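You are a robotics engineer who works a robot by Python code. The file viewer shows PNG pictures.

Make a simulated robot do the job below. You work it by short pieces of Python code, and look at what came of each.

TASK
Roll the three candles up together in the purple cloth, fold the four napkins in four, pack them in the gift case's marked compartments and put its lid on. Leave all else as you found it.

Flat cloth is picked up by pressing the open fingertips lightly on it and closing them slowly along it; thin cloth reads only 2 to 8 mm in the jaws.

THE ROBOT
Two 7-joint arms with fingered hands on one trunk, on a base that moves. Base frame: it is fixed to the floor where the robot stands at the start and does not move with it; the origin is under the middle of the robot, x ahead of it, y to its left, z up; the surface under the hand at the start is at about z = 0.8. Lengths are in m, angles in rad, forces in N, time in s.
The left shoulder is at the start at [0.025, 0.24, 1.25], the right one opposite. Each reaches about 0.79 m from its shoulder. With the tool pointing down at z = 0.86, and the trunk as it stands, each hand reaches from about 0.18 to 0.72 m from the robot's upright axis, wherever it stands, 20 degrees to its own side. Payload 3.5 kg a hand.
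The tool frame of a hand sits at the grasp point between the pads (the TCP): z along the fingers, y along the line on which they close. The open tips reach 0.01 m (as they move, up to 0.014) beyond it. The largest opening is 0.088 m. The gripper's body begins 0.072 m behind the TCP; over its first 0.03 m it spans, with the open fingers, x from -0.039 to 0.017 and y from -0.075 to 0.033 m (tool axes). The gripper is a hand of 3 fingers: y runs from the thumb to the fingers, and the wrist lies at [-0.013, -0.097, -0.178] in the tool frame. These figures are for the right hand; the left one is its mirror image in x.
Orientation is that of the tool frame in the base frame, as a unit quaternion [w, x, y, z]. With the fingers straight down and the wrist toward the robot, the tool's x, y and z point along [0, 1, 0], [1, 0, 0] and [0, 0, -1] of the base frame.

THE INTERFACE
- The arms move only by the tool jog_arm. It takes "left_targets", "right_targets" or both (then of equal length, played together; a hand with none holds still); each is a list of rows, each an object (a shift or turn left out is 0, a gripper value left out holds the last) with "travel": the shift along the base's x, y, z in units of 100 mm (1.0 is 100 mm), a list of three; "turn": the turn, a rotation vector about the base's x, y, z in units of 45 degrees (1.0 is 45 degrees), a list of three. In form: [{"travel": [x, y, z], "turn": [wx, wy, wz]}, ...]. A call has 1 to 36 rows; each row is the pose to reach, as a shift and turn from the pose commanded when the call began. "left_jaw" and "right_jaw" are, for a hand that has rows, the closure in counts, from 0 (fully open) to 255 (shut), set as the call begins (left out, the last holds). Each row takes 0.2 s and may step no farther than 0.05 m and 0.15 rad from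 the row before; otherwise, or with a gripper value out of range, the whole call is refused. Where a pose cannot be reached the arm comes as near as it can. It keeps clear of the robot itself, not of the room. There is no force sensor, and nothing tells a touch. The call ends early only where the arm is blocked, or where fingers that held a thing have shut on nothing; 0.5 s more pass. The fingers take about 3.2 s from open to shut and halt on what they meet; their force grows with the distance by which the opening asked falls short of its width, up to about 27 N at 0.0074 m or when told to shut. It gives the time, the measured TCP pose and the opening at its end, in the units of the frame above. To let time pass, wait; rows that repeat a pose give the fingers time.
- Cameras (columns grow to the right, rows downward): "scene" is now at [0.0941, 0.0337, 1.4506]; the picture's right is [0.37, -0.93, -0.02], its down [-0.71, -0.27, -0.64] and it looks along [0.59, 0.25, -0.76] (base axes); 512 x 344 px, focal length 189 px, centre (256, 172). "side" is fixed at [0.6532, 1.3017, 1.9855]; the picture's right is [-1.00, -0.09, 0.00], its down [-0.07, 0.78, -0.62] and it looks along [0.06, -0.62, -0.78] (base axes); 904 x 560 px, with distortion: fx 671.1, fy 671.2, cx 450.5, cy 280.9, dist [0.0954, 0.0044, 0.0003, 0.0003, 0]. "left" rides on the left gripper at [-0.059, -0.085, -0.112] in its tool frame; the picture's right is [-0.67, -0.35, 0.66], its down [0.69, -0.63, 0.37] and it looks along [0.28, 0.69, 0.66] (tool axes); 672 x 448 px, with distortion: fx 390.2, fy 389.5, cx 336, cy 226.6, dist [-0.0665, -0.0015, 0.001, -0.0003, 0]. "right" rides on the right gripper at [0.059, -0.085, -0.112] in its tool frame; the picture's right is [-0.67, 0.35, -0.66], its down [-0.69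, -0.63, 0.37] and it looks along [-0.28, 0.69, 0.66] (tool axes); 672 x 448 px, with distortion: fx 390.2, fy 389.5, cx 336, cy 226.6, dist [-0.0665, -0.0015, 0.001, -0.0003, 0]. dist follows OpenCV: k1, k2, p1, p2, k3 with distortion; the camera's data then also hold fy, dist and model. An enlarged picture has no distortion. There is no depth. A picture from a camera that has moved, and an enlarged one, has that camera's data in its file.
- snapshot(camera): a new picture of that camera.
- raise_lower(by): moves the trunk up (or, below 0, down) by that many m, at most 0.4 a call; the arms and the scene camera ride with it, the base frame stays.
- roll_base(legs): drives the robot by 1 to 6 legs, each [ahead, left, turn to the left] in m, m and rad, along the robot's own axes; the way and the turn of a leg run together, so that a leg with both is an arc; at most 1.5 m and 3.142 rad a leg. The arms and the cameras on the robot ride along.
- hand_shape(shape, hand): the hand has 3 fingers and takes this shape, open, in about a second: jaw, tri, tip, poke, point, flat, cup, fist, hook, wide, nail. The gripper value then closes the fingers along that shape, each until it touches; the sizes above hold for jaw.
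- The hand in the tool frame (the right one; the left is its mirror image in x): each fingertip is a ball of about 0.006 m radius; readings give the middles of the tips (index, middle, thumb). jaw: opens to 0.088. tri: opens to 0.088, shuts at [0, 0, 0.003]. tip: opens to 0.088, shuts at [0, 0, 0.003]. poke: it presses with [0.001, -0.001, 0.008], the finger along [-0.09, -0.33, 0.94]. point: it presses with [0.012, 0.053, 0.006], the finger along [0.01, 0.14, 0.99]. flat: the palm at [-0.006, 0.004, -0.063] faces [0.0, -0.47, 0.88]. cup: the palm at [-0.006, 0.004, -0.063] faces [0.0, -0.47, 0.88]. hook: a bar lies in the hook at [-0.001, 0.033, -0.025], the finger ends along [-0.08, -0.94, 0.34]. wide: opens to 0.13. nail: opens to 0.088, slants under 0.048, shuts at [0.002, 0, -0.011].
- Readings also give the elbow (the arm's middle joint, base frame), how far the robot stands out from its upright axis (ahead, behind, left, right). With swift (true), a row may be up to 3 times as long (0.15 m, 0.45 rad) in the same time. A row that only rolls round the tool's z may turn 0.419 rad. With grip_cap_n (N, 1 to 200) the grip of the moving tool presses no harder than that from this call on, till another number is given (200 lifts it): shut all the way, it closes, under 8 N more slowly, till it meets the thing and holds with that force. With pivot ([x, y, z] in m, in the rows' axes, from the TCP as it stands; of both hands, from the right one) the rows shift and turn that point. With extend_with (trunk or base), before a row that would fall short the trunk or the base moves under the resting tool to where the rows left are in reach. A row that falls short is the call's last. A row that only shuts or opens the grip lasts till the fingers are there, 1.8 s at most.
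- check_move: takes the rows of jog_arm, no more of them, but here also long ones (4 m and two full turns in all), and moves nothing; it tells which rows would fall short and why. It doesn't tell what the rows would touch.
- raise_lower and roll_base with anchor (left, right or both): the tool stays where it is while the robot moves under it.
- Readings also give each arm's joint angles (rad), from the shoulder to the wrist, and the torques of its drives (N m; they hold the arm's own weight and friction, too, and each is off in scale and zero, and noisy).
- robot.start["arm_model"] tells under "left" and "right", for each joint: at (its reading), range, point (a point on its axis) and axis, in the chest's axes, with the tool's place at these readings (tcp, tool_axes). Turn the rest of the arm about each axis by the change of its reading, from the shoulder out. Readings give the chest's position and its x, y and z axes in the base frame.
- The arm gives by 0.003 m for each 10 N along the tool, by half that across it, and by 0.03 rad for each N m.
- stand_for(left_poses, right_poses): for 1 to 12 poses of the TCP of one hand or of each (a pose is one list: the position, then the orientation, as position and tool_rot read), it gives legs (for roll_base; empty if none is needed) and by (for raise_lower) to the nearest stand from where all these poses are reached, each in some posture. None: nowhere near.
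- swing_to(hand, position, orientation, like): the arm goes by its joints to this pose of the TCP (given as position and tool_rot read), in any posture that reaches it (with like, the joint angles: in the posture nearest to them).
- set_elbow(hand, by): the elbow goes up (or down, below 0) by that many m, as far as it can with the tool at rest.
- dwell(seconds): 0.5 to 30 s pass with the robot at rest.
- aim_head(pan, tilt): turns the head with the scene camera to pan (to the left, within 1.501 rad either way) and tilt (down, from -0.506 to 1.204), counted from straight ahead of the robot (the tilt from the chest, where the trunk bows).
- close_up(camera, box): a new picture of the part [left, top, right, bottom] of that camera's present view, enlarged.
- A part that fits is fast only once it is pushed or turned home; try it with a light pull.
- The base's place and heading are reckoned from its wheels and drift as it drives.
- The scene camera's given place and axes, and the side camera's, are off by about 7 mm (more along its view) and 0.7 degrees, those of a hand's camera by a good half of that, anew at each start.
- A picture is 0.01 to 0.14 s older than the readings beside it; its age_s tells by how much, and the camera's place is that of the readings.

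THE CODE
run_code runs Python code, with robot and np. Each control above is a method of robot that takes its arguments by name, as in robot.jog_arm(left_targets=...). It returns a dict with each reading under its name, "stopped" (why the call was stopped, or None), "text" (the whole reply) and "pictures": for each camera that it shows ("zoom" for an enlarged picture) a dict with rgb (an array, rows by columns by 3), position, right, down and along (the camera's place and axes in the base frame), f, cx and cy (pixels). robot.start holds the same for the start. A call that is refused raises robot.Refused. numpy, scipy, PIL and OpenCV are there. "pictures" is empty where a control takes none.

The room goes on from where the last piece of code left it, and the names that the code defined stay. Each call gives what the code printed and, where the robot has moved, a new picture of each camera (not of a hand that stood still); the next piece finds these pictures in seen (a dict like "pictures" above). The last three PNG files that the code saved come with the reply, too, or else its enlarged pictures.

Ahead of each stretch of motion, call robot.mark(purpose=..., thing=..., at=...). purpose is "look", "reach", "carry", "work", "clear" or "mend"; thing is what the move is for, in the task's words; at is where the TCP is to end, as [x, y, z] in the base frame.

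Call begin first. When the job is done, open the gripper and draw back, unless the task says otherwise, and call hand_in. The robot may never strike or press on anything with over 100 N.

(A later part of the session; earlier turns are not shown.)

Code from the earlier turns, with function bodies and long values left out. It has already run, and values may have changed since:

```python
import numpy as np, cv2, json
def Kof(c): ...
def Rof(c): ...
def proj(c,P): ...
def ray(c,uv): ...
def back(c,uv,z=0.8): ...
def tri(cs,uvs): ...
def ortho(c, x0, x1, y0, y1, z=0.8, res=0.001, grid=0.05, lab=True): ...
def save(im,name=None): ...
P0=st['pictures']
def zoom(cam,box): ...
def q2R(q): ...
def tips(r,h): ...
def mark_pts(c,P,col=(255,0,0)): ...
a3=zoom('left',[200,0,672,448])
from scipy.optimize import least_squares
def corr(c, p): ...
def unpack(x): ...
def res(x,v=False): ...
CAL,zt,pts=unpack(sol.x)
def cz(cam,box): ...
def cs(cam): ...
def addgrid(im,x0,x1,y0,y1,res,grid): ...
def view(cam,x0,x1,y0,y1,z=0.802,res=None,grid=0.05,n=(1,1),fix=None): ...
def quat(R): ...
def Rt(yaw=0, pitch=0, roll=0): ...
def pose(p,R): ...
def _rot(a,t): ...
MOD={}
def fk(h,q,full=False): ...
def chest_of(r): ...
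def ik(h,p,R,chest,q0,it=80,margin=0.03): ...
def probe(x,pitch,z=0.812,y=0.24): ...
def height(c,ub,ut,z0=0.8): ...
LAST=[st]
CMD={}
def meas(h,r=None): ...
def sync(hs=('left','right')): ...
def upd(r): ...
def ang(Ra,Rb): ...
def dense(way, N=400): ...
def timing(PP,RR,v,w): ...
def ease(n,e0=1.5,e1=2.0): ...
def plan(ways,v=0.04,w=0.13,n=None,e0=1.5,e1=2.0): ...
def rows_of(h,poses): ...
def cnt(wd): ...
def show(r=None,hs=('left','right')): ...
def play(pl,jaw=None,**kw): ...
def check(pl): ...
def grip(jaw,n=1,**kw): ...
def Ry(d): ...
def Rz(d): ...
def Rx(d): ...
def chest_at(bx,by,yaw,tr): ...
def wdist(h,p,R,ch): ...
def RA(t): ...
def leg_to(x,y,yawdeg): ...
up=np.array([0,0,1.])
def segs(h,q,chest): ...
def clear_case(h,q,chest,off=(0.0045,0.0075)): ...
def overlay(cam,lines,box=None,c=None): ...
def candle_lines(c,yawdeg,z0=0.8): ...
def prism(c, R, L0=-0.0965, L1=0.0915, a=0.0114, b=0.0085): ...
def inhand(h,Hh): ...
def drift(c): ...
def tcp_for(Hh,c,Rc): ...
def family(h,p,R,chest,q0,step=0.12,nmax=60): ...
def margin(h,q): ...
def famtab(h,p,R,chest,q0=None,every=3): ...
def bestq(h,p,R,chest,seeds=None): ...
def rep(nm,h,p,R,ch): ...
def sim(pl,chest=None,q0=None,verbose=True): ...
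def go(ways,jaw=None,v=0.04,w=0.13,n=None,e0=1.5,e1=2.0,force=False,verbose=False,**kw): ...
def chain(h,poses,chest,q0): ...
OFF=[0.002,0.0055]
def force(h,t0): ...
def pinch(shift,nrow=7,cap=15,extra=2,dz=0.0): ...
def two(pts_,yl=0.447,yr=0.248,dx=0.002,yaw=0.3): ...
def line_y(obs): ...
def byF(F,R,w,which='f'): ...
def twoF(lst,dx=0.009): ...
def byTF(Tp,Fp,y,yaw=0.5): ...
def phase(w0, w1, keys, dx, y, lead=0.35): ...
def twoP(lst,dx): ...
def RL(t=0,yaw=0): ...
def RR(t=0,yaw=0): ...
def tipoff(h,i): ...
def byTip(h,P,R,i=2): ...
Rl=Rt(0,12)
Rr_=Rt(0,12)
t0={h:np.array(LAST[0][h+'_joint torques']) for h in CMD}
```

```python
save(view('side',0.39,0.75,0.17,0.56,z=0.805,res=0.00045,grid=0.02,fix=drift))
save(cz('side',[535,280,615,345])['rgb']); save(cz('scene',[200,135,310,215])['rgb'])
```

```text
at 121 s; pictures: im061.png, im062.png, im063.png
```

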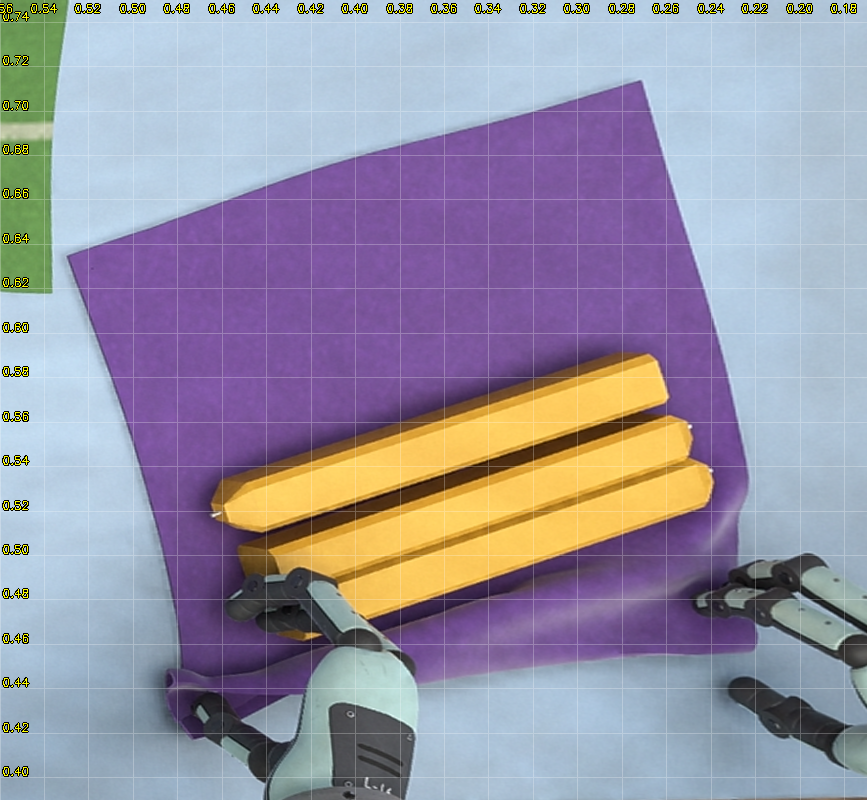

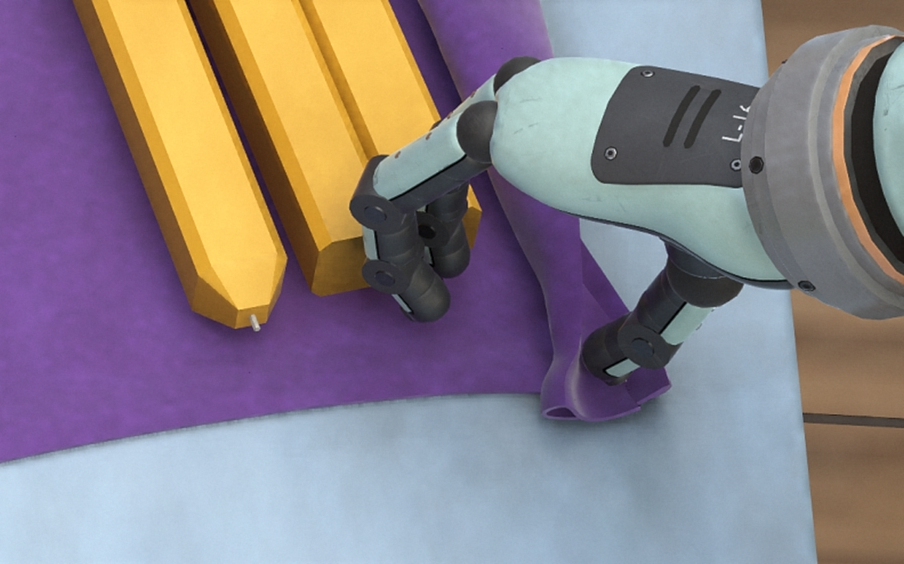

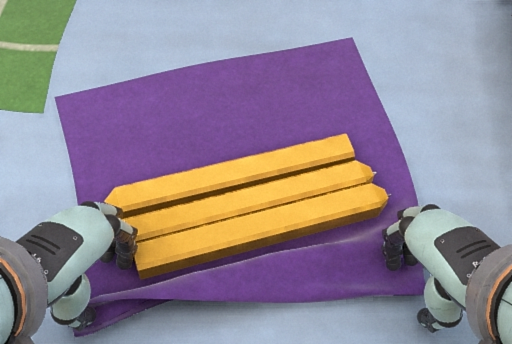

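```python
TH=16.9; U=Rz(TH)@np.array([1.,0,0]); V=Rz(TH)@np.array([0,1.,0])
FL=np.array([0.635,0.529,0]); FR=np.array([0.713,0.272,0]); FM=(FL+FR)/2
def cp_(u,v,z): return FM+U*u+V*v+up*z
def chainq(h,poses,chest,q0):
    o=chain(h,poses,chest,q0); Q=o[4]; return o[:4],'step',np.abs(np.diff(Q,axis=0)).max().round(2),Q[0].round(2)
for bu,tr in ((-0.60,-0.09),(-0.57,-0.09),(-0.54,-0.09)):
    b=cp_(bu,0,0); ch=chest_at(b[0],b[1],TH,tr); print(b)
    for h,Rf,s in (('left',RL,1),('right',RR,-1)):
        seq=[(cp_(-0.007,0.107*s,0.81),Rf(0,TH)),(cp_(-0.05,0.09*s,0.88),Rf(-15,TH)),(cp_(-0.13,0.09*s,0.90),Rf(-35,TH)),(cp_(-0.205,0.09*s,0.835),Rf(-50,TH)),(cp_(-0.29,0.107*s,0.81),Rf(0,TH)),(cp_(-0.2,0.09*s,0.89),Rf(15,TH)),(cp_(-0.12,0.09*s,0.84),Rf(35,TH))]
        print(' ',h,chainq(h,seq,ch,[1.2,0.7,-1.1,1.2,1.6,-1.0,0.0]))
robot.mark(purpose='clear',thing='purple cloth',at=[0.50,0.47,0.89])
go({'left':[(CMD['left'][0]+[0,0,0.025],CMD['left'][1]),([0.52,0.52,0.89],Rt(-70))],'right':[(CMD['right'][0]+[0,0,0.025],CMD['right'][1]),([0.54,0.26,0.90],Rt(70))]},verbose=True); show()
save(view('scene',0.38,0.75,0.17,0.56,z=0.802,res=0.00045,grid=0.02))
```

```text
[0.0999 0.2261 0.    ]
  left ((np.float64(0.0002), (5, 0.1), 0.98, 0.49), 'step', np.float64(0.35), array([ 1.19,  0.49, -0.95,  0.76,  2.17, -1.39, -0.93]))
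  right ((np.float64(0.0002), (5, 0.1), 0.98, 0.49), 'step', np.float64(0.35), array([ 1.19,  0.49, -0.95,  0.77,  2.17, -1.38, -0.92]))
[0.1286 0.2348 0.    ]
  left ((np.float64(0.0002), (4, 0.08), 0.97, 0.61), 'step', np.float64(0.31), array([ 1.12,  0.61, -0.99,  1.04,  2.12, -1.31, -0.81]))
  right ((np.float64(0.0002), (4, 0.08), 0.97, 0.61), 'step', np.float64(0.31), array([ 1.12,  0.61, -0.99,  1.04,  2.12, -1.31, -0.81]))
[0.1573 0.2435 0.    ]
  left ((np.float64(0.0002), (4, 0.03), 0.89, 0.49), 'step', np.float64(0.39), array([ 1.07,  0.7 , -1.01,  1.25,  2.07, -1.24, -0.72]))
  right ((np.float64(0.0002), (4, 0.03), 0.88, 0.47), 'step', np.float64(0.41), array([ 1.07,  0.7 , -1.02,  1.25,  2.07, -1.24, -0.72]))
left OK rows 9 worst 0.0001 q [ 1.63  1.22 -1.85  1.91  2.1  -0.48 -0.44] elbow [0.337 0.799 1.218] arm to case/table [0.425 0.19 ] limit 4 0.17 step 0.57
right BAD rows 9 worst 0.0002 q [ 2.12  0.8  -2.46  1.85  0.67  0.18  1.09] elbow [0.401 0.038 1.307] arm to case/table [0.149 0.19 ] limit 3 0.11 step 0.26
arms apart 0.19
NOT MOVED: every row is in reach
left fingertips at the last pose, as now bent (base frame): [[0.522, 0.498, 0.886], [0.536, 0.503, 0.887], [0.512, 0.543, 0.887]]
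right fingertips at the last pose, as now bent (base frame): [[0.543, 0.283, 0.896], [0.556, 0.278, 0.896], [0.533, 0.24, 0.897]]
Traceback (most recent call last):
  File "code64", line 13, in <module>
    go({'left':[(CMD['left'][0]+[0,0,0.025],CMD['left'][1]),([0.52,0.52,0.89],Rt(-70))],'right':[(CMD['right'][0]+[0,0,0.025],CMD['right'][1]),([0.54,0.26,0.90],Rt(70))]},verbose=True); show()
    ~~^^^^^^^^^^^^^^^^^^^^^^^^^^^^^^^^^^^^^^^^^^^^^^^^^^^^^^^^^^^^^^^^^^^^^^^^^^^^^^^^^^^^^^^^^^^^^^^^^^^^^^^^^^^^^^^^^^^^^^^^^^^^^^^^^^^^^^^^^^^^^^^^^^^^^^^^^^^^^^^^^^^^^^^^^^^^^^^^^^
  File "code33", line 25, in go
    if ('short' in t or not sim.ok) and not force: print('NOT MOVED:',t); raise RuntimeError('unreachable')
                                                                          ^^^^^^^^^^^^^^^^^^^^^^^^^^^^^^^^^
RuntimeError: unreachable
at 121 s; pictures: scene, side
```

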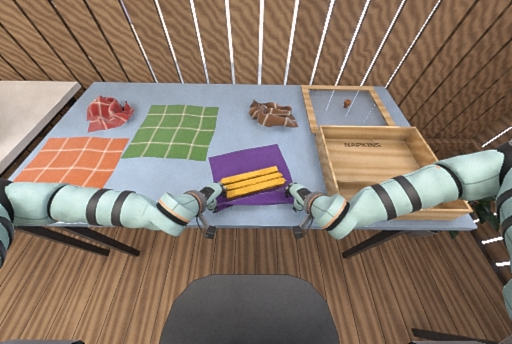

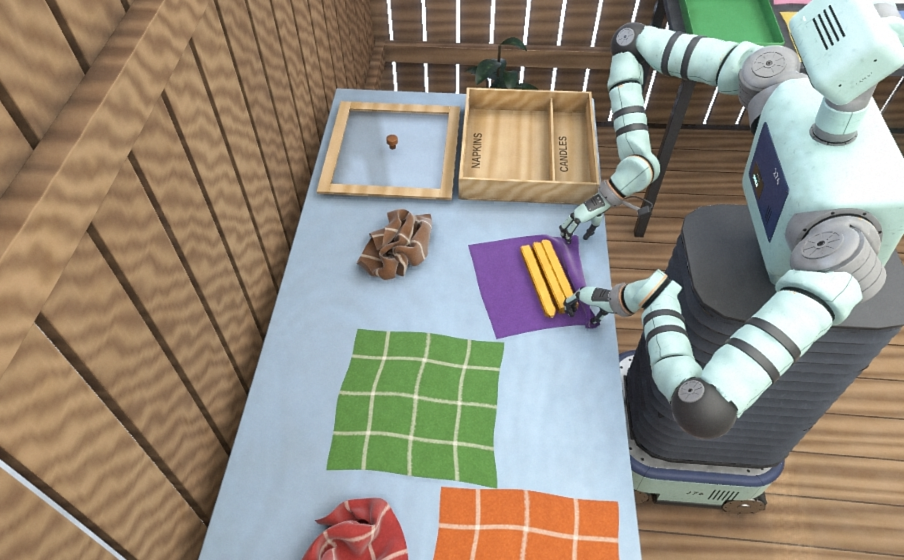

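```python
def q_elbow(h,q,by,chest):
    q=np.array(q,float); p,R=fk(h,q); p=chest[0]+chest[1]@p; R=chest[1]@R; z0=segs(h,q,chest)[3][2]
    for k in range(200):
        z=segs(h,q,chest)[3][2]
        if abs(z-z0)>=abs(by): break
        pp,RR_,P,A=fk(h,q,True); J=np.r_[np.cross(A,pp-P).T,0.3*A.T]; nv=np.linalg.svd(J)[2][-1]
        if (segs(h,q+0.02*nv,chest)[3][2]-z)*by<0: nv=-nv
        q,e=ik(h,p,R,chest,q+0.04*nv)
    return q
def simchain(h,poses,chest,q0,start):
    old=CMD[h]; CMD[h]=start; pl=plan({h:poses})[h]; CMD[h]=old
    q=np.array(q0,float); Q=[q]; worst=0
    for p,R in pl:
        q,e=ik(h,p,R,chest,q); worst=max(worst,e); Q.append(q)
    Q=np.array(Q); mg=np.minimum(Q-MOD[h]['lo'],MOD[h]['hi']-Q).min(0); E=np.array([segs(h,q,chest)[3] for q in Q])
    return 'worst %.4f lim q%d %.2f elbz %.2f..%.2f min|q6| %.2f step %.2f q2min %.2f clear %s'%(worst,mg.argmin()+1,mg.min(),E[:,2].min(),E[:,2].max(),np.abs(Q[:,5]).min(),np.abs(np.diff(Q,axis=0)).max(),Q[:,1].min(),np.min([clear_case(h,q,chest,OFF) for q in Q],0)),Q
def ride(pose_,b0,b1):
    R=Rz(b1[2]-b0[2]); return (np.array([b1[0],b1[1],0])+R@(np.array(pose_[0])-[b0[0],b0[1],0]),R@pose_[1])
def basenow(): b=LAST[0]['robot x, y, heading']; return (b[0],b[1],np.degrees(b[2]))
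lift={'left':([0.48,0.47,0.88],Rt(-35)),'right':([0.49,0.235,0.89],Rt(35))}
b1=(0.10,0.226,TH)
for h,Rf,s in (('left',RL,1),('right',RR,-1)):
    t,Q=simchain(h,[lift[h]],chest_of(LAST[0]),LAST[0][h+'_joint angles'],CMD[h]); print(h,t,segs(h,Q[-1],chest_of(LAST[0]))[3])
    ch=chest_at(*b1,-0.09)
    seq=[(cp_(-0.02,0.107*s,0.86),Rf(0,TH)),(cp_(-0.007,0.107*s,0.81),Rf(0,TH)),(cp_(-0.05,0.09*s,0.88),Rf(-15,TH)),(cp_(-0.13,0.09*s,0.90),Rf(-35,TH)),(cp_(-0.205,0.09*s,0.835),Rf(-50,TH)),(cp_(-0.29,0.107*s,0.81),Rf(0,TH)),(cp_(-0.2,0.09*s,0.89),Rf(15,TH)),(cp_(-0.12,0.09*s,0.84),Rf(30,TH))]
    for by in (0,-0.08,-0.14,-0.2):
        q=q_elbow(h,Q[-1],by,chest_of(LAST[0])); print('  ',by,simchain(h,seq,ch,q,ride(lift[h],basenow(),b1))[0])
    print('  ride',ride(lift[h],basenow(),b1)[0])
```

```text
left worst 0.0001 lim q4 0.22 elbz 1.06..1.15 min|q6| 1.03 step 0.19 q2min 0.98 clear [0.421 0.183] [0.3408 0.7991 1.1517]
   0 worst 0.0002 lim q5 0.03 elbz 1.04..1.18 min|q6| 0.46 step 0.54 q2min 0.60 clear [0.395 0.18 ]
   -0.08 worst 0.0002 lim q4 0.16 elbz 0.99..1.11 min|q6| 0.86 step 0.31 q2min 0.55 clear [0.395 0.18 ]
   -0.14 worst 0.0002 lim q4 0.17 elbz 0.94..1.05 min|q6| 0.93 step 0.31 q2min 0.48 clear [0.395 0.18 ]
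   -0.2 worst 0.0002 lim q4 0.18 elbz 0.90..1.02 min|q6| 1.05 step 0.31 q2min 0.40 clear [0.395 0.18 ]
  ride [0.4709 0.4523 0.88  ]
right worst 0.0002 lim q4 0.21 elbz 1.13..1.23 min|q6| 0.82 step 0.21 q2min 1.00 clear [0.141 0.18 ] [ 0.3766 -0.0616  1.2341]
   0 worst 0.0002 lim q3 0.03 elbz 1.11..1.30 min|q6| 0.04 step 0.35 q2min 0.43 clear [0.097 0.164]
   -0.08 worst 0.0002 lim q5 0.03 elbz 1.03..1.17 min|q6| 0.54 step 0.49 q2min 0.60 clear [0.097 0.164]
   -0.14 worst 0.0002 lim q5 0.14 elbz 0.99..1.12 min|q6| 0.82 step 0.35 q2min 0.56 clear [0.097 0.164]
   -0.2 worst 0.0002 lim q4 0.16 elbz 0.95..1.06 min|q6| 0.93 step 0.35 q2min 0.50 clear [0.093 0.151]
  ride [0.5443 0.2288 0.89  ]
at 121 s; pictures: none, as the robot has not moved
```

```python
robot.mark(purpose='clear',thing='purple cloth',at=[0.48,0.47,0.88])
go({h:[(CMD[h][0]+[0.002,0,0.025],CMD[h][1]),lift[h]] for h in lift},jaw={'left':0.037,'right':0.037})
robot.mark(purpose='reach',thing='purple cloth',at=list(cp_(-0.007,0.107,0.81)))
upd(robot.set_elbow(hand='left',by=-0.11)); upd(robot.set_elbow(hand='right',by=-0.18))
r=upd(robot.roll_base(legs=[leg_to(*b1)])); print(r['stopped']); sync(); show()
save(view('scene',0.38,0.75,0.17,0.56,z=0.802,res=0.00045,grid=0.02))
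save(view('side',0.38,0.75,0.17,0.56,z=0.802,res=0.00045,grid=0.02,fix=drift))
```

```text
None
left p [0.4724 0.4482 0.8796] err mm [0. 0. 0.] ang 0.0 w 0.0374 elb [0.207, 0.72, 1.0429] q [0.843, 0.981, -0.93, 2.244, 1.121, -1.381, 1.131]
right p [0.5468 0.2253 0.8904] err mm [0. 0. 0.] ang 0.0 w 0.0349 elb [0.472, -0.144, 1.059] q [0.871, 1.037, -0.929, 2.258, 1.15, -1.377, 1.175]
t 127.0 base [0.1015, 0.2185, 0.299] chest [0.1145, 0.222, 1.1611] [0.9478, 0.2919, -0.1282] trunk [-0.238, 0.217]
at 127 s; pictures: scene, right, left, side, im064.png, im065.png
```

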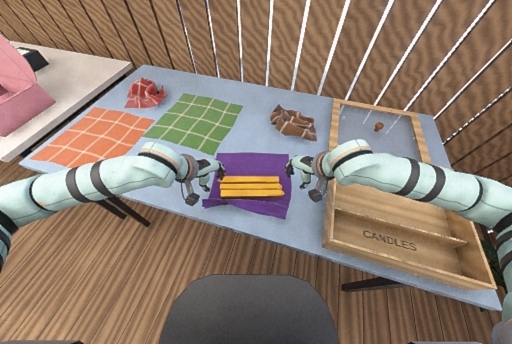

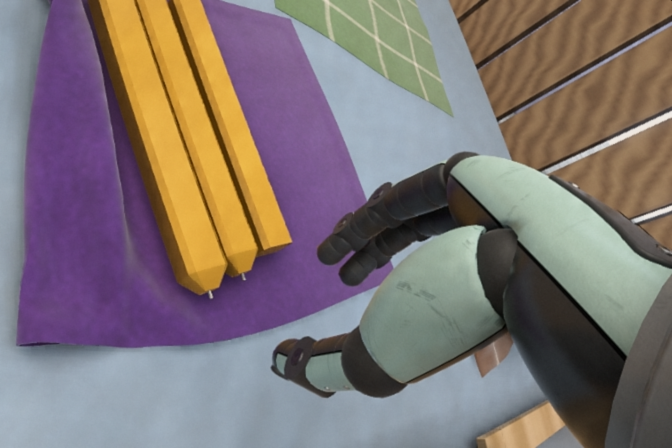

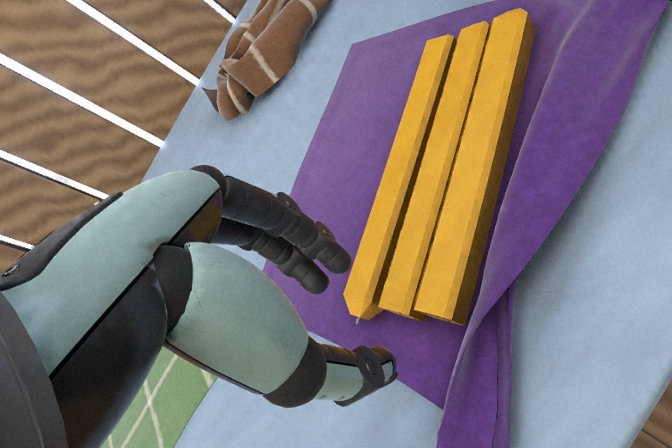

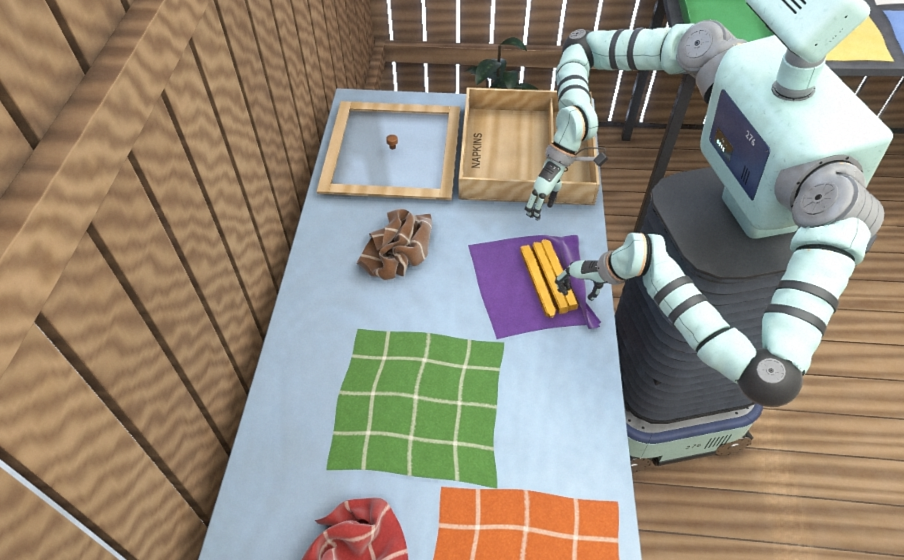

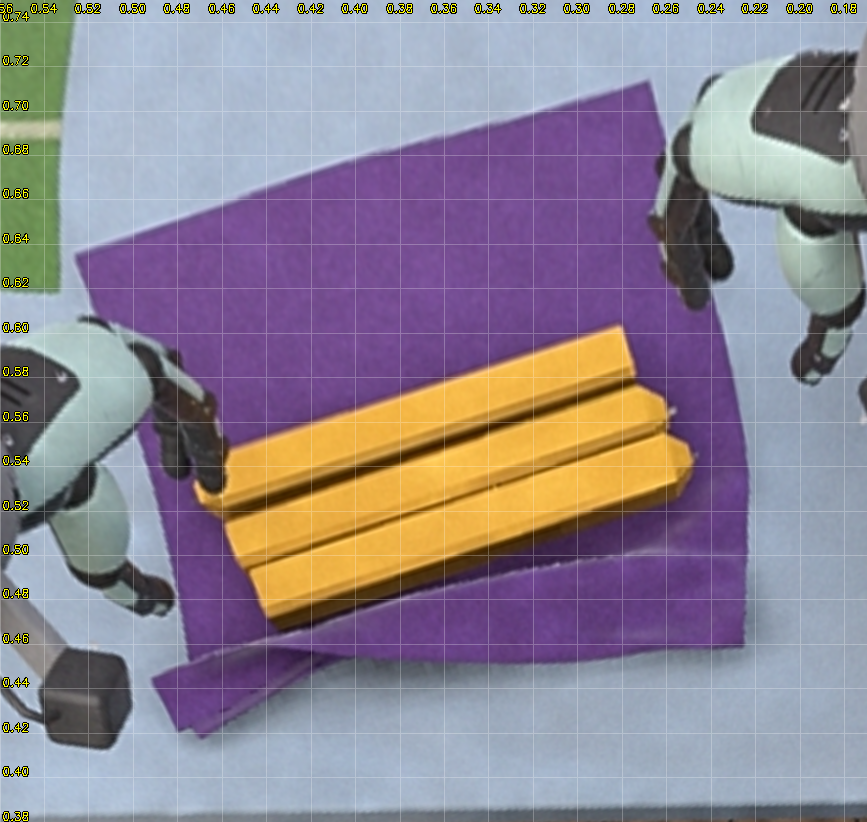

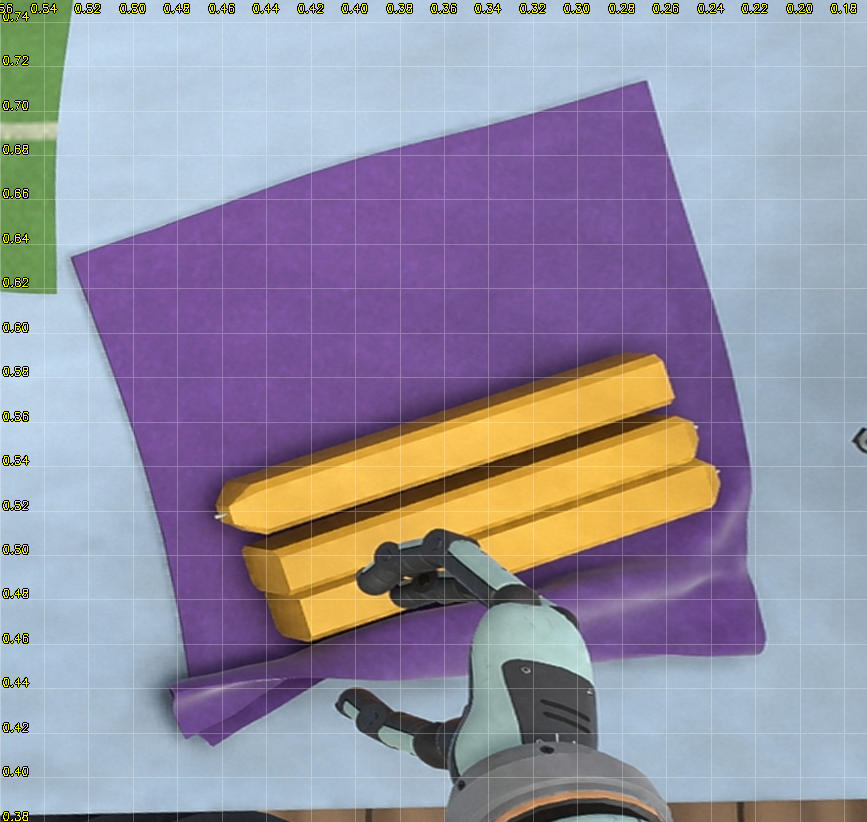

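```python
OFF=[0.0025,0.004]
FL=np.array([0.6352,0.526,0]); FR=np.array([0.7138,0.2668,0]); FM=(FL+FR)/2
def both(lst): return {'left':[(cp_(u,v,z),RL(t,TH)) for u,v,z,t in lst],'right':[(cp_(u,-v,z),RR(t,TH)) for u,v,z,t in lst]}
robot.mark(purpose='reach',thing='purple cloth',at=list(cp_(-0.008,0.107,0.81)))
go(both([(-0.03,0.112,0.865,0),(-0.009,0.107,0.835,0),(-0.009,0.107,0.822,0)]),verbose=True); show()
edge=[[FL+up*0.802,FR+up*0.802]]
save(overlay('left',edge+[cp_(-0.009,0.131,0.802),cp_(-0.009,0.083,0.802)],box=[200,180,560,420])); save(overlay('right',edge+[cp_(-0.009,-0.131,0.802),cp_(-0.009,-0.083,0.802)],box=[112,180,472,420]))
```

```text
left OK rows 11 worst 0.0002 q [ 1.17  0.53 -0.92  0.84  2.15 -1.41 -0.88] elbow [0.337 0.612 1.051] arm to case/table [0.429 0.2  ] limit 4 0.3 step 0.26
right OK rows 11 worst 0.0002 q [ 1.18  0.52 -0.93  0.85  2.14 -1.4  -0.85] elbow [0.518 0.023 1.049] arm to case/table [0.15 0.2 ] limit 4 0.29 step 0.26
arms apart 0.214
left p [0.6342 0.4968 0.8219] err mm [-0.6  0.6 -0.1] ang 0.4 w 0.0374 elb [0.332, 0.615, 1.047] q [1.159, 0.525, -0.883, 0.864, 2.124, -1.431, -0.85]
right p [0.6962 0.2926 0.8215] err mm [-0.8  1.2 -0.5] ang 0.3 w 0.0349 elb [0.515, 0.021, 1.047] q [1.157, 0.527, -0.892, 0.88, 2.115, -1.414, -0.838]
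t 129.5 base [0.1015, 0.2185, 0.299] chest [0.1152, 0.2236, 1.1611] [0.9477, 0.2919, -0.1291] trunk [-0.238, 0.217]
at 130 s; pictures: scene, right, left, side, im066.png, im067.png
```

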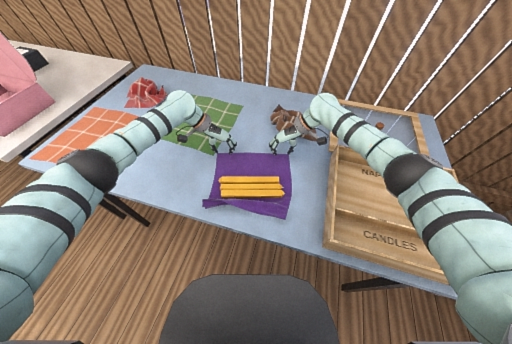

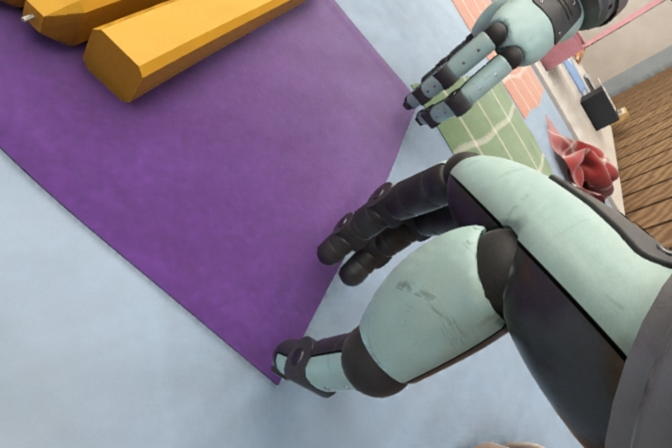

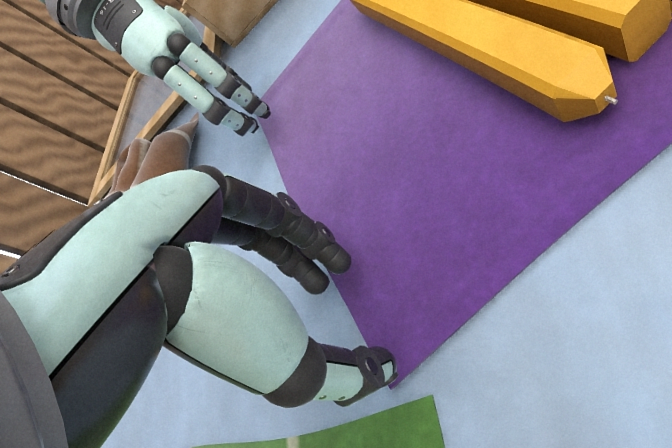

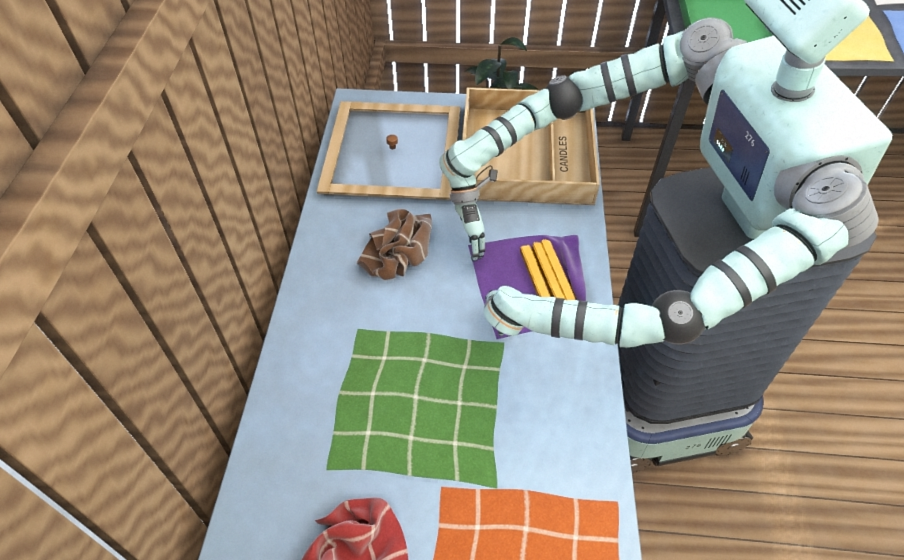

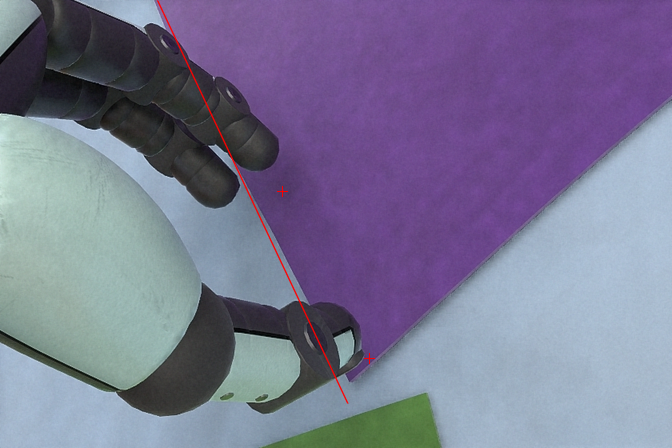

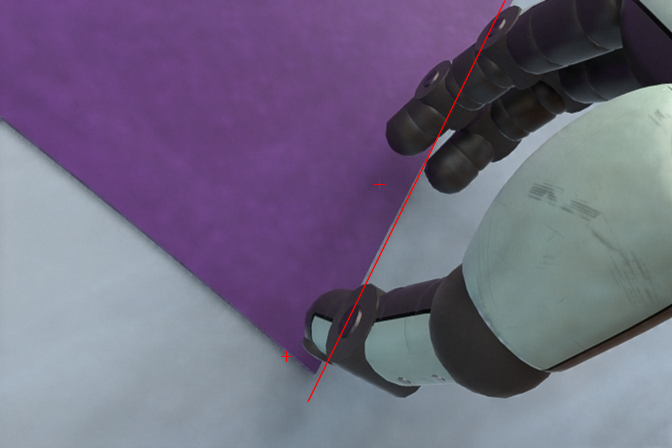

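```python
def balls(c,im=None,hs=('left','right')):
    im=np.ascontiguousarray(c['rgb']).copy() if im is None else im
    for h in hs:
        for P in tips(LAST[0],h):
            d=(P-c['position'])@c['along']
            if d<=0.01: continue
            u,v=proj(c,P)[0]; cv2.circle(im,(int(u*16),int(v*16)),int(16*0.006*c['f']/d),(255,0,0),1,cv2.LINE_AA,4)
    return im
hl=zoom('left',[170,60,500,420]); hr=zoom('right',[170,60,500,420])
save(balls(corr(hl,CAL['left']))); save(balls(corr(hr,CAL['right'])))
ss=cz('scene',[195,125,315,190]); save(balls(ss))
```

```text
at 130 s; pictures: im068.png, im069.png, im070.png
```

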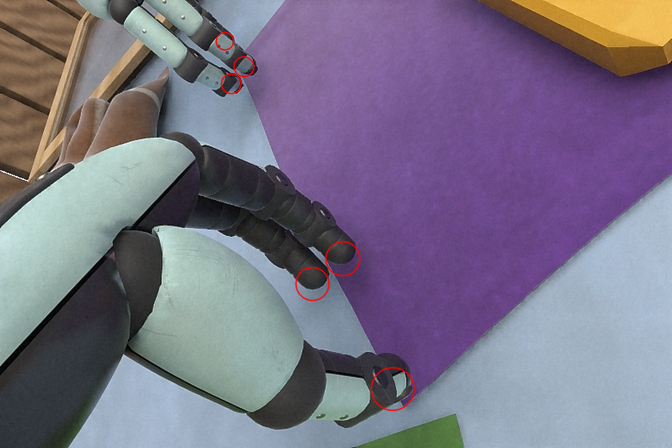

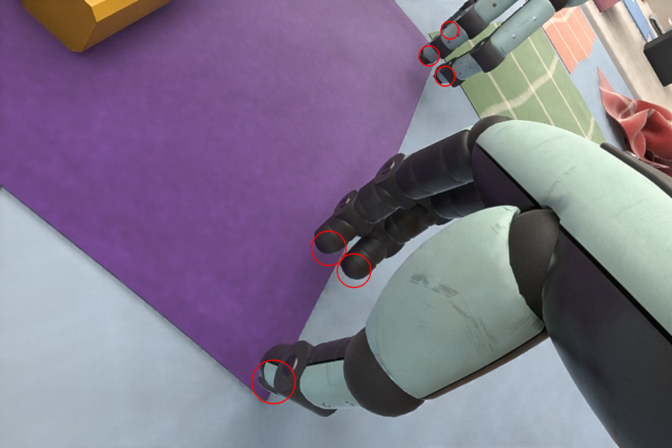

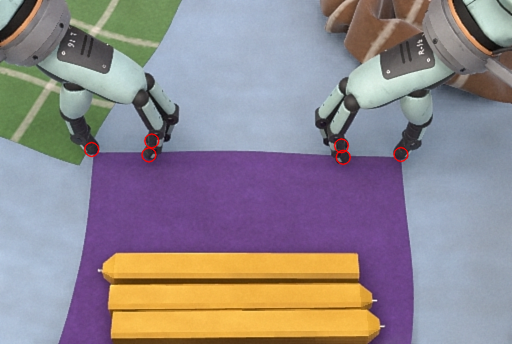

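```python
TLn=tips(LAST[0],'left'); TRn=tips(LAST[0],'right')
obs={'left':[(hl,(340,248),TLn[0],2),(hl,(311,274),TLn[1],2),(hl,(391,376),TLn[2],3),(hl,(247,67),TRn[0],2.5),(hl,(232,85),TRn[1],2.5),(hl,(408,407),FL+up*0.802,4),
  (a3,(427,42),pts['pFR'],1.5),(a3,(237,154),pts['gFR'],1.5)],
 'right':[(hr,(331,238),TRn[0],2),(hr,(356,263),TRn[1],2),(hr,(279,370),TRn[2],3),(hr,(428,57),TLn[0],2.5),(hr,(443,77),TLn[1],2.5),(hr,(262,401),FR+up*0.802,4),
  (P0['right'],(221,3),np.array([0.746,0.1103,0.868]),2),(P0['right'],(431,223),np.array([0.7533,-0.2502,0.868]),2)]}
for h in obs:
    def f(p,v=False):
        r=list(p[:3]/0.007)+list(p[3:]/0.004)
        for c,uv,P,s in obs[h]:
            e=proj(corr(c,p),P)[0]-uv; r+=list(e/s)
            if v: print(h,uv,e.round(1))
        return np.array(r)
    s_=least_squares(f,CAL[h]); f(s_.x,True); print(CAL[h],s_.x); CAL[h]=s_.x
print(back(corr(hl,CAL['left']),(408,407),0.802),FL,back(corr(hr,CAL['right']),(262,401),0.802),FR)
```

```text
left (340, 248) [2.  2.1]
left (311, 274) [1.5 1.1]
left (391, 376) [-0.8 -2. ]
left (247, 67) [-2.1 -1.8]
left (232, 85) [ 0.5 -3. ]
left (408, 407) [-8.2 -0.7]
left (427, 42) [ 0.1 -0.6]
left (237, 154) [-0.2  0.7]
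[-0.0072 -0.0012  0.0008 -0.0002 -0.0044  0.0018] [-0.0096  0.0012 -0.0017  0.0004 -0.0015 -0.0025]
right (331, 238) [-0.4  2.7]
right (356, 263) [-1.2 -0.8]
right (279, 370) [ 0. -3.]
right (428, 57) [-0.3 -3.8]
right (443, 77) [ 0.2 -3.8]
right (262, 401) [5.2 2.6]
right (221, 3) [1.6 0.7]
right (431, 223) [-1.6  6. ]
[-0.0013  0.0014 -0.0025  0.0019 -0.0013  0.0055] [ 0.0088 -0.0009 -0.0022  0.0008 -0.001  -0.0009]
[[0.6323 0.527  0.802 ]] [0.6352 0.526  0.    ] [[0.712  0.2658 0.802 ]] [0.7138 0.2668 0.    ]
at 130 s; pictures: none, as the robot has not moved
```

```python
t0={h:np.array(LAST[0][h+'_joint torques']) for h in CMD}
go(both([(-0.0095,0.1065,0.809,0)]),v=0.008); show(); print([force(h,t0[h]).round(1) for h in CMD])
def pinch(shift,nrow=7,cap=15,extra=1,dz=0.0,lead=1.5):
    pl={}
    for h,s in shift.items():
        p,R=CMD[h]; pl[h]=[(p+(np.array(s)+up*dz)*min(1,(i+1+lead)/(nrow)),R) for i in range(nrow+extra)]
    return play(pl,{h:0 for h in shift},grip_cap_n=cap)
robot.mark(purpose='work',thing='purple cloth',at=list(cp_(-0.195,0.09,0.84)))
pinch({'left':-V*0.017,'right':V*0.017}); show()
save(cz('scene',[195,125,315,200])['rgb']); save(cz('left',[250,230,470,420])['rgb']); save(cz('right',[200,230,420,420])['rgb'])
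```

```text
left p [0.6343 0.4969 0.8103] err mm [-0.2  1.4  1.3] ang 0.3 w 0.0374 elb [0.334, 0.609, 1.043] q [1.152, 0.499, -0.878, 0.815, 2.114, -1.421, -0.89]
right p [0.6958 0.2928 0.8112] err mm [-0.6  1.1  2.2] ang 0.3 w 0.0356 elb [0.513, 0.026, 1.042] q [1.148, 0.506, -0.888, 0.843, 2.103, -1.4, -0.869]
t 130.8 base [0.1015, 0.2186, 0.299] chest [0.114, 0.2233, 1.1612] [0.9478, 0.292, -0.1279] trunk [-0.238, 0.217]
[array([0. , 0.4, 3.2]), array([-0.4, -2.4,  4.6])]
left p [0.64   0.4785 0.8114] err mm [ 0.6 -0.8  2.4] ang 0.5 w 0.0 elb [0.34, 0.599, 1.043] q [1.168, 0.463, -0.885, 0.801, 2.096, -1.403, -0.874]
right p [0.6911 0.3103 0.8115] err mm [-0.3  2.3  2.5] ang 0.4 w 0.0 elb [0.512, 0.039, 1.043] q [1.166, 0.466, -0.894, 0.817, 2.087, -1.388, -0.86]
t 132.9 base [0.1015, 0.2186, 0.299] chest [0.1136, 0.2231, 1.1611] [0.9479, 0.2919, -0.1276] trunk [-0.238, 0.217]
at 133 s; pictures: scene, right, left, side, im071.png, im072.png, im073.png
```

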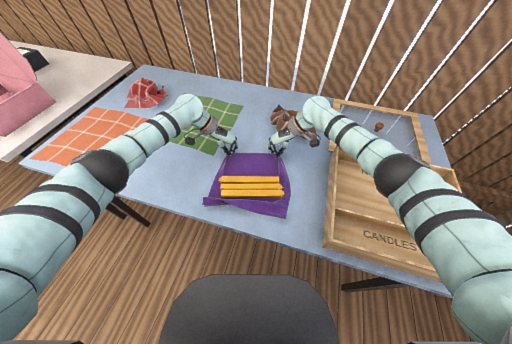

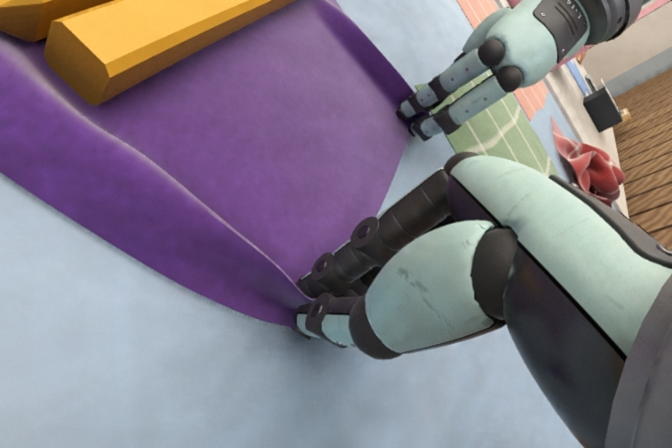

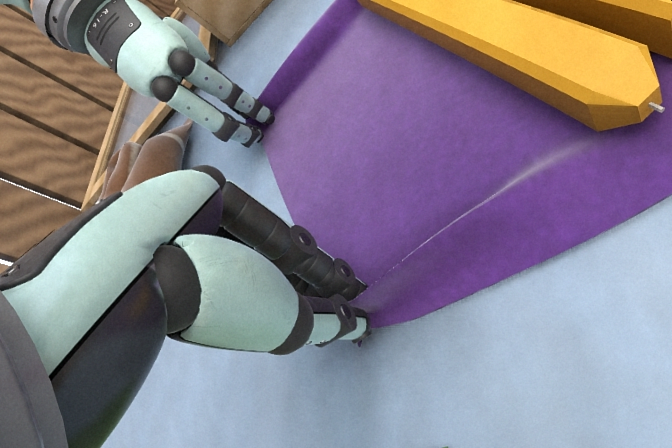

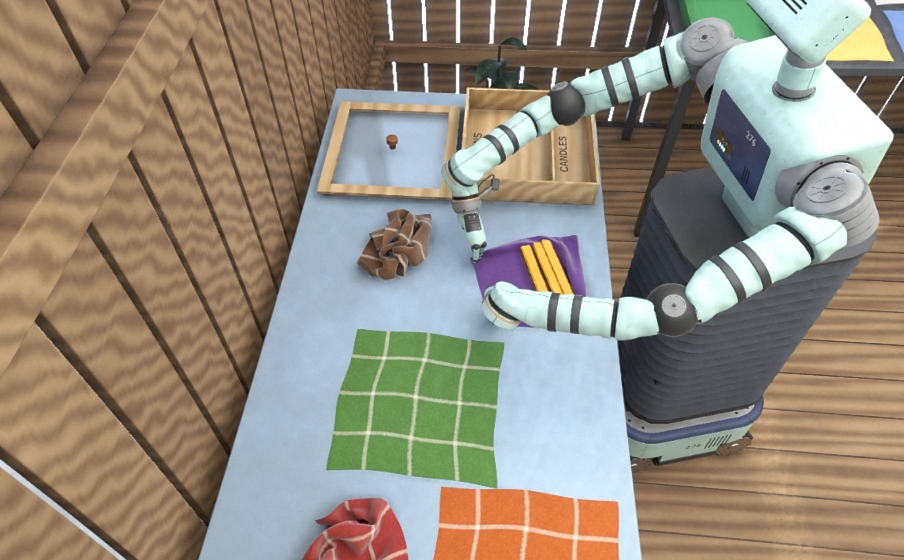

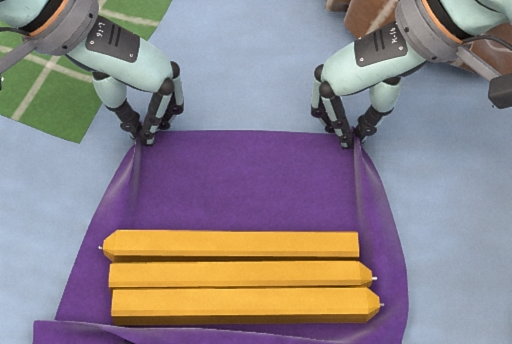

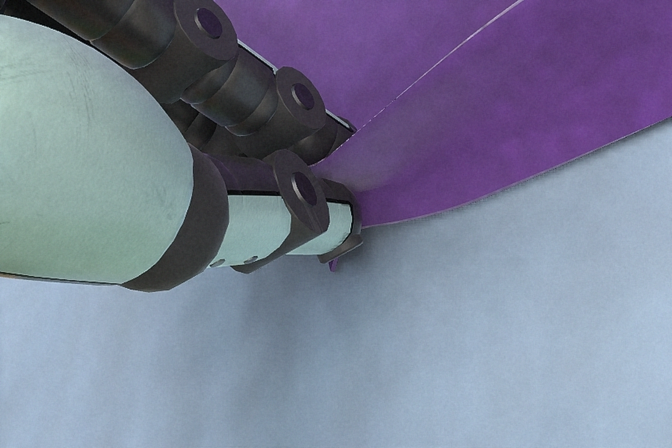

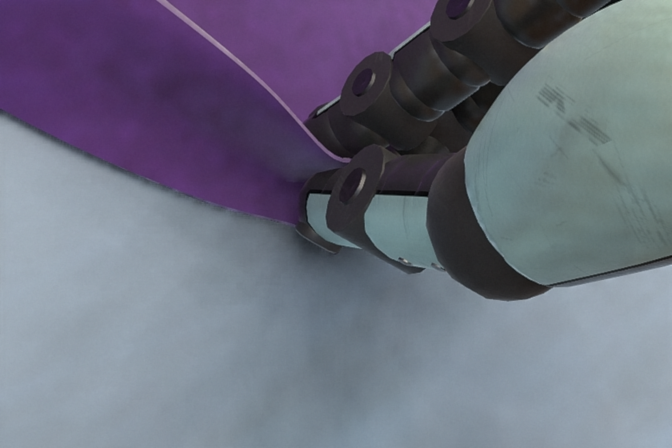

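```python
go(both([(-0.02,0.0895,0.84,-8),(-0.055,0.0895,0.878,-22),(-0.11,0.0895,0.895,-38),(-0.155,0.0895,0.882,-50)]),v=0.02,w=0.1,verbose=True); show()
save(cz('scene',[195,135,315,215])['rgb']); save(cz('side',[490,225,620,345])['rgb'])
```

```text
left OK rows 12 worst 0.0001 q [ 0.54  0.89 -0.82  2.26  0.65 -0.92 -0.27] elbow [0.153 0.701 0.982] arm to case/table [0.407 0.193] limit 4 0.25 step 0.21
right OK rows 12 worst 0.0001 q [ 0.56  0.88 -0.84  2.26  0.62 -0.95 -0.22] elbow [ 0.42  -0.148  0.98 ] arm to case/table [0.112 0.18 ] limit 4 0.25 step 0.21
arms apart 0.179
left p [0.4996 0.4379 0.8823] err mm [-0.6  0.9  0.3] ang 0.1 w 0.0 elb [0.153, 0.703, 0.982] q [0.545, 0.895, -0.819, 2.272, 0.642, -0.935, -0.253]
right p [0.552  0.2672 0.8819] err mm [-0.2  1.5 -0.1] ang 0.2 w 0.0 elb [0.419, -0.147, 0.982] q [0.562, 0.885, -0.84, 2.271, 0.625, -0.955, -0.22]
t 135.9 base [0.1015, 0.2186, 0.299] chest [0.1135, 0.2232, 1.161] [0.9479, 0.2919, -0.1277] trunk [-0.238, 0.217]
at 136 s; pictures: scene, right, left, side, im074.png, im075.png
```

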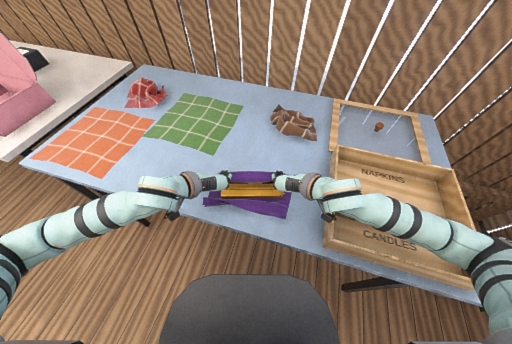

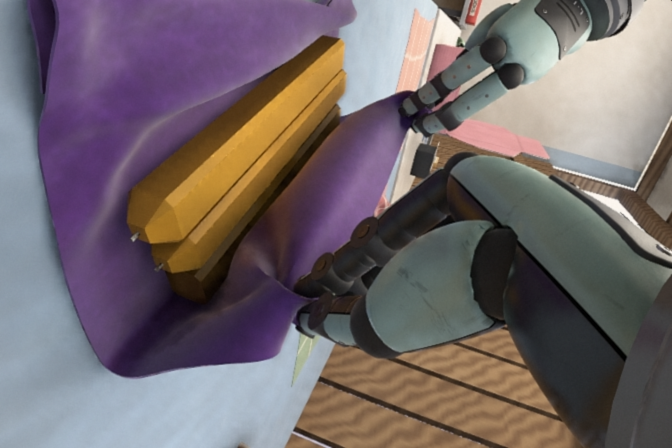

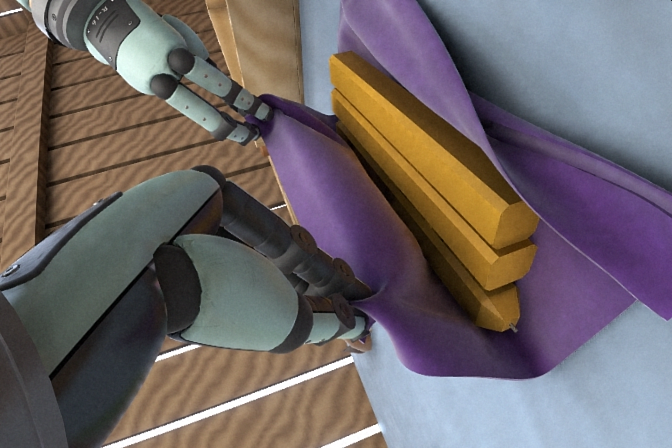

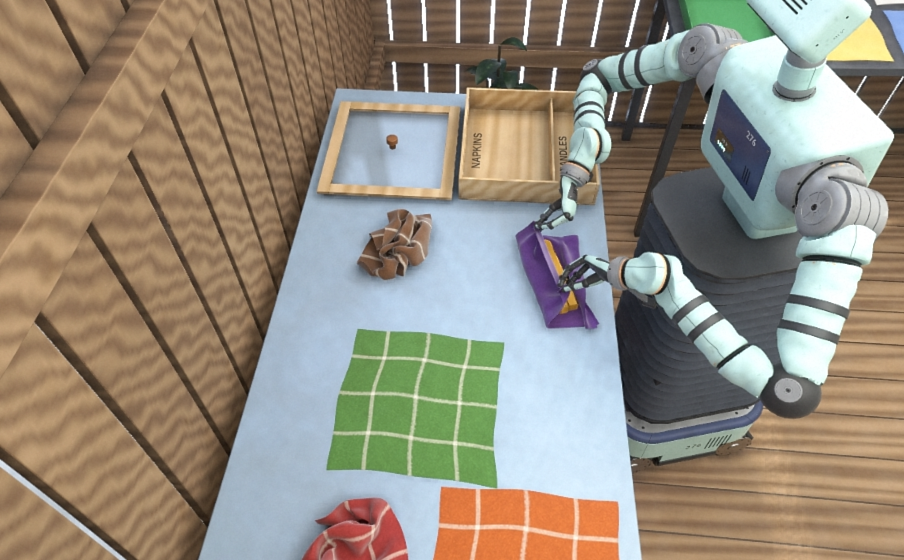

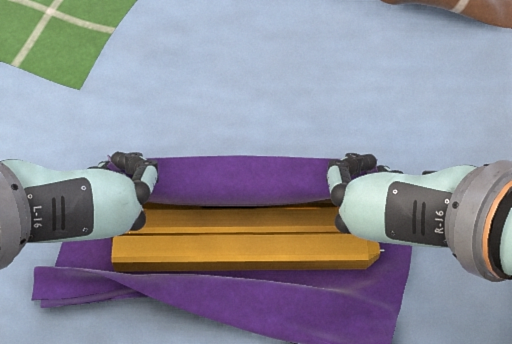

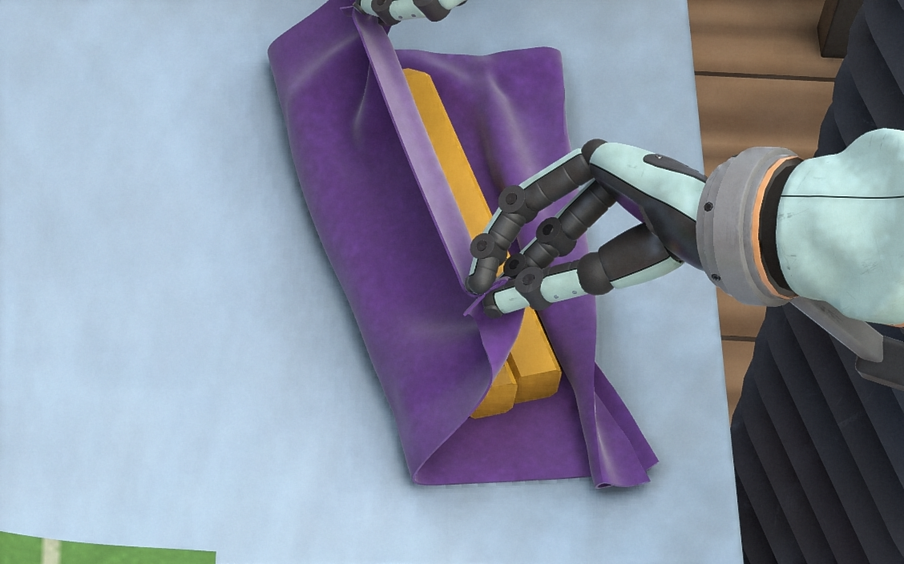

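```python
go(both([(-0.18,0.0895,0.868,-49),(-0.197,0.0895,0.85,-45)]),v=0.012,w=0.1,verbose=True); show()
save(cz('scene',[195,135,315,215])['rgb']); save(cz('side',[490,225,620,345])['rgb'])
```

```text
left OK rows 7 worst 0.0001 q [ 0.45  0.89 -0.85  2.31  0.61 -0.95 -0.23] elbow [0.129 0.697 0.97 ] arm to case/table [0.397 0.193] limit 4 0.2 step 0.03
right OK rows 7 worst 0.0001 q [ 0.46  0.88 -0.88  2.31  0.59 -0.97 -0.19] elbow [ 0.397 -0.158  0.967] arm to case/table [0.1   0.167] limit 4 0.2 step 0.03
arms apart 0.179
left p [0.4596 0.4254 0.8505] err mm [-0.4  0.6  0.5] ang 0.3 w 0.0 elb [0.127, 0.699, 0.969] q [0.447, 0.892, -0.855, 2.318, 0.606, -0.951, -0.225]
right p [0.5111 0.2547 0.8501] err mm [-0.9  1.2  0.1] ang 0.3 w 0.0 elb [0.395, -0.158, 0.968] q [0.461, 0.88, -0.876, 2.32, 0.581, -0.974, -0.192]
t 137.7 base [0.1015, 0.2186, 0.299] chest [0.1133, 0.2231, 1.161] [0.9479, 0.2919, -0.1276] trunk [-0.238, 0.217]
at 138 s; pictures: scene, right, left, side, im076.png, im077.png
```

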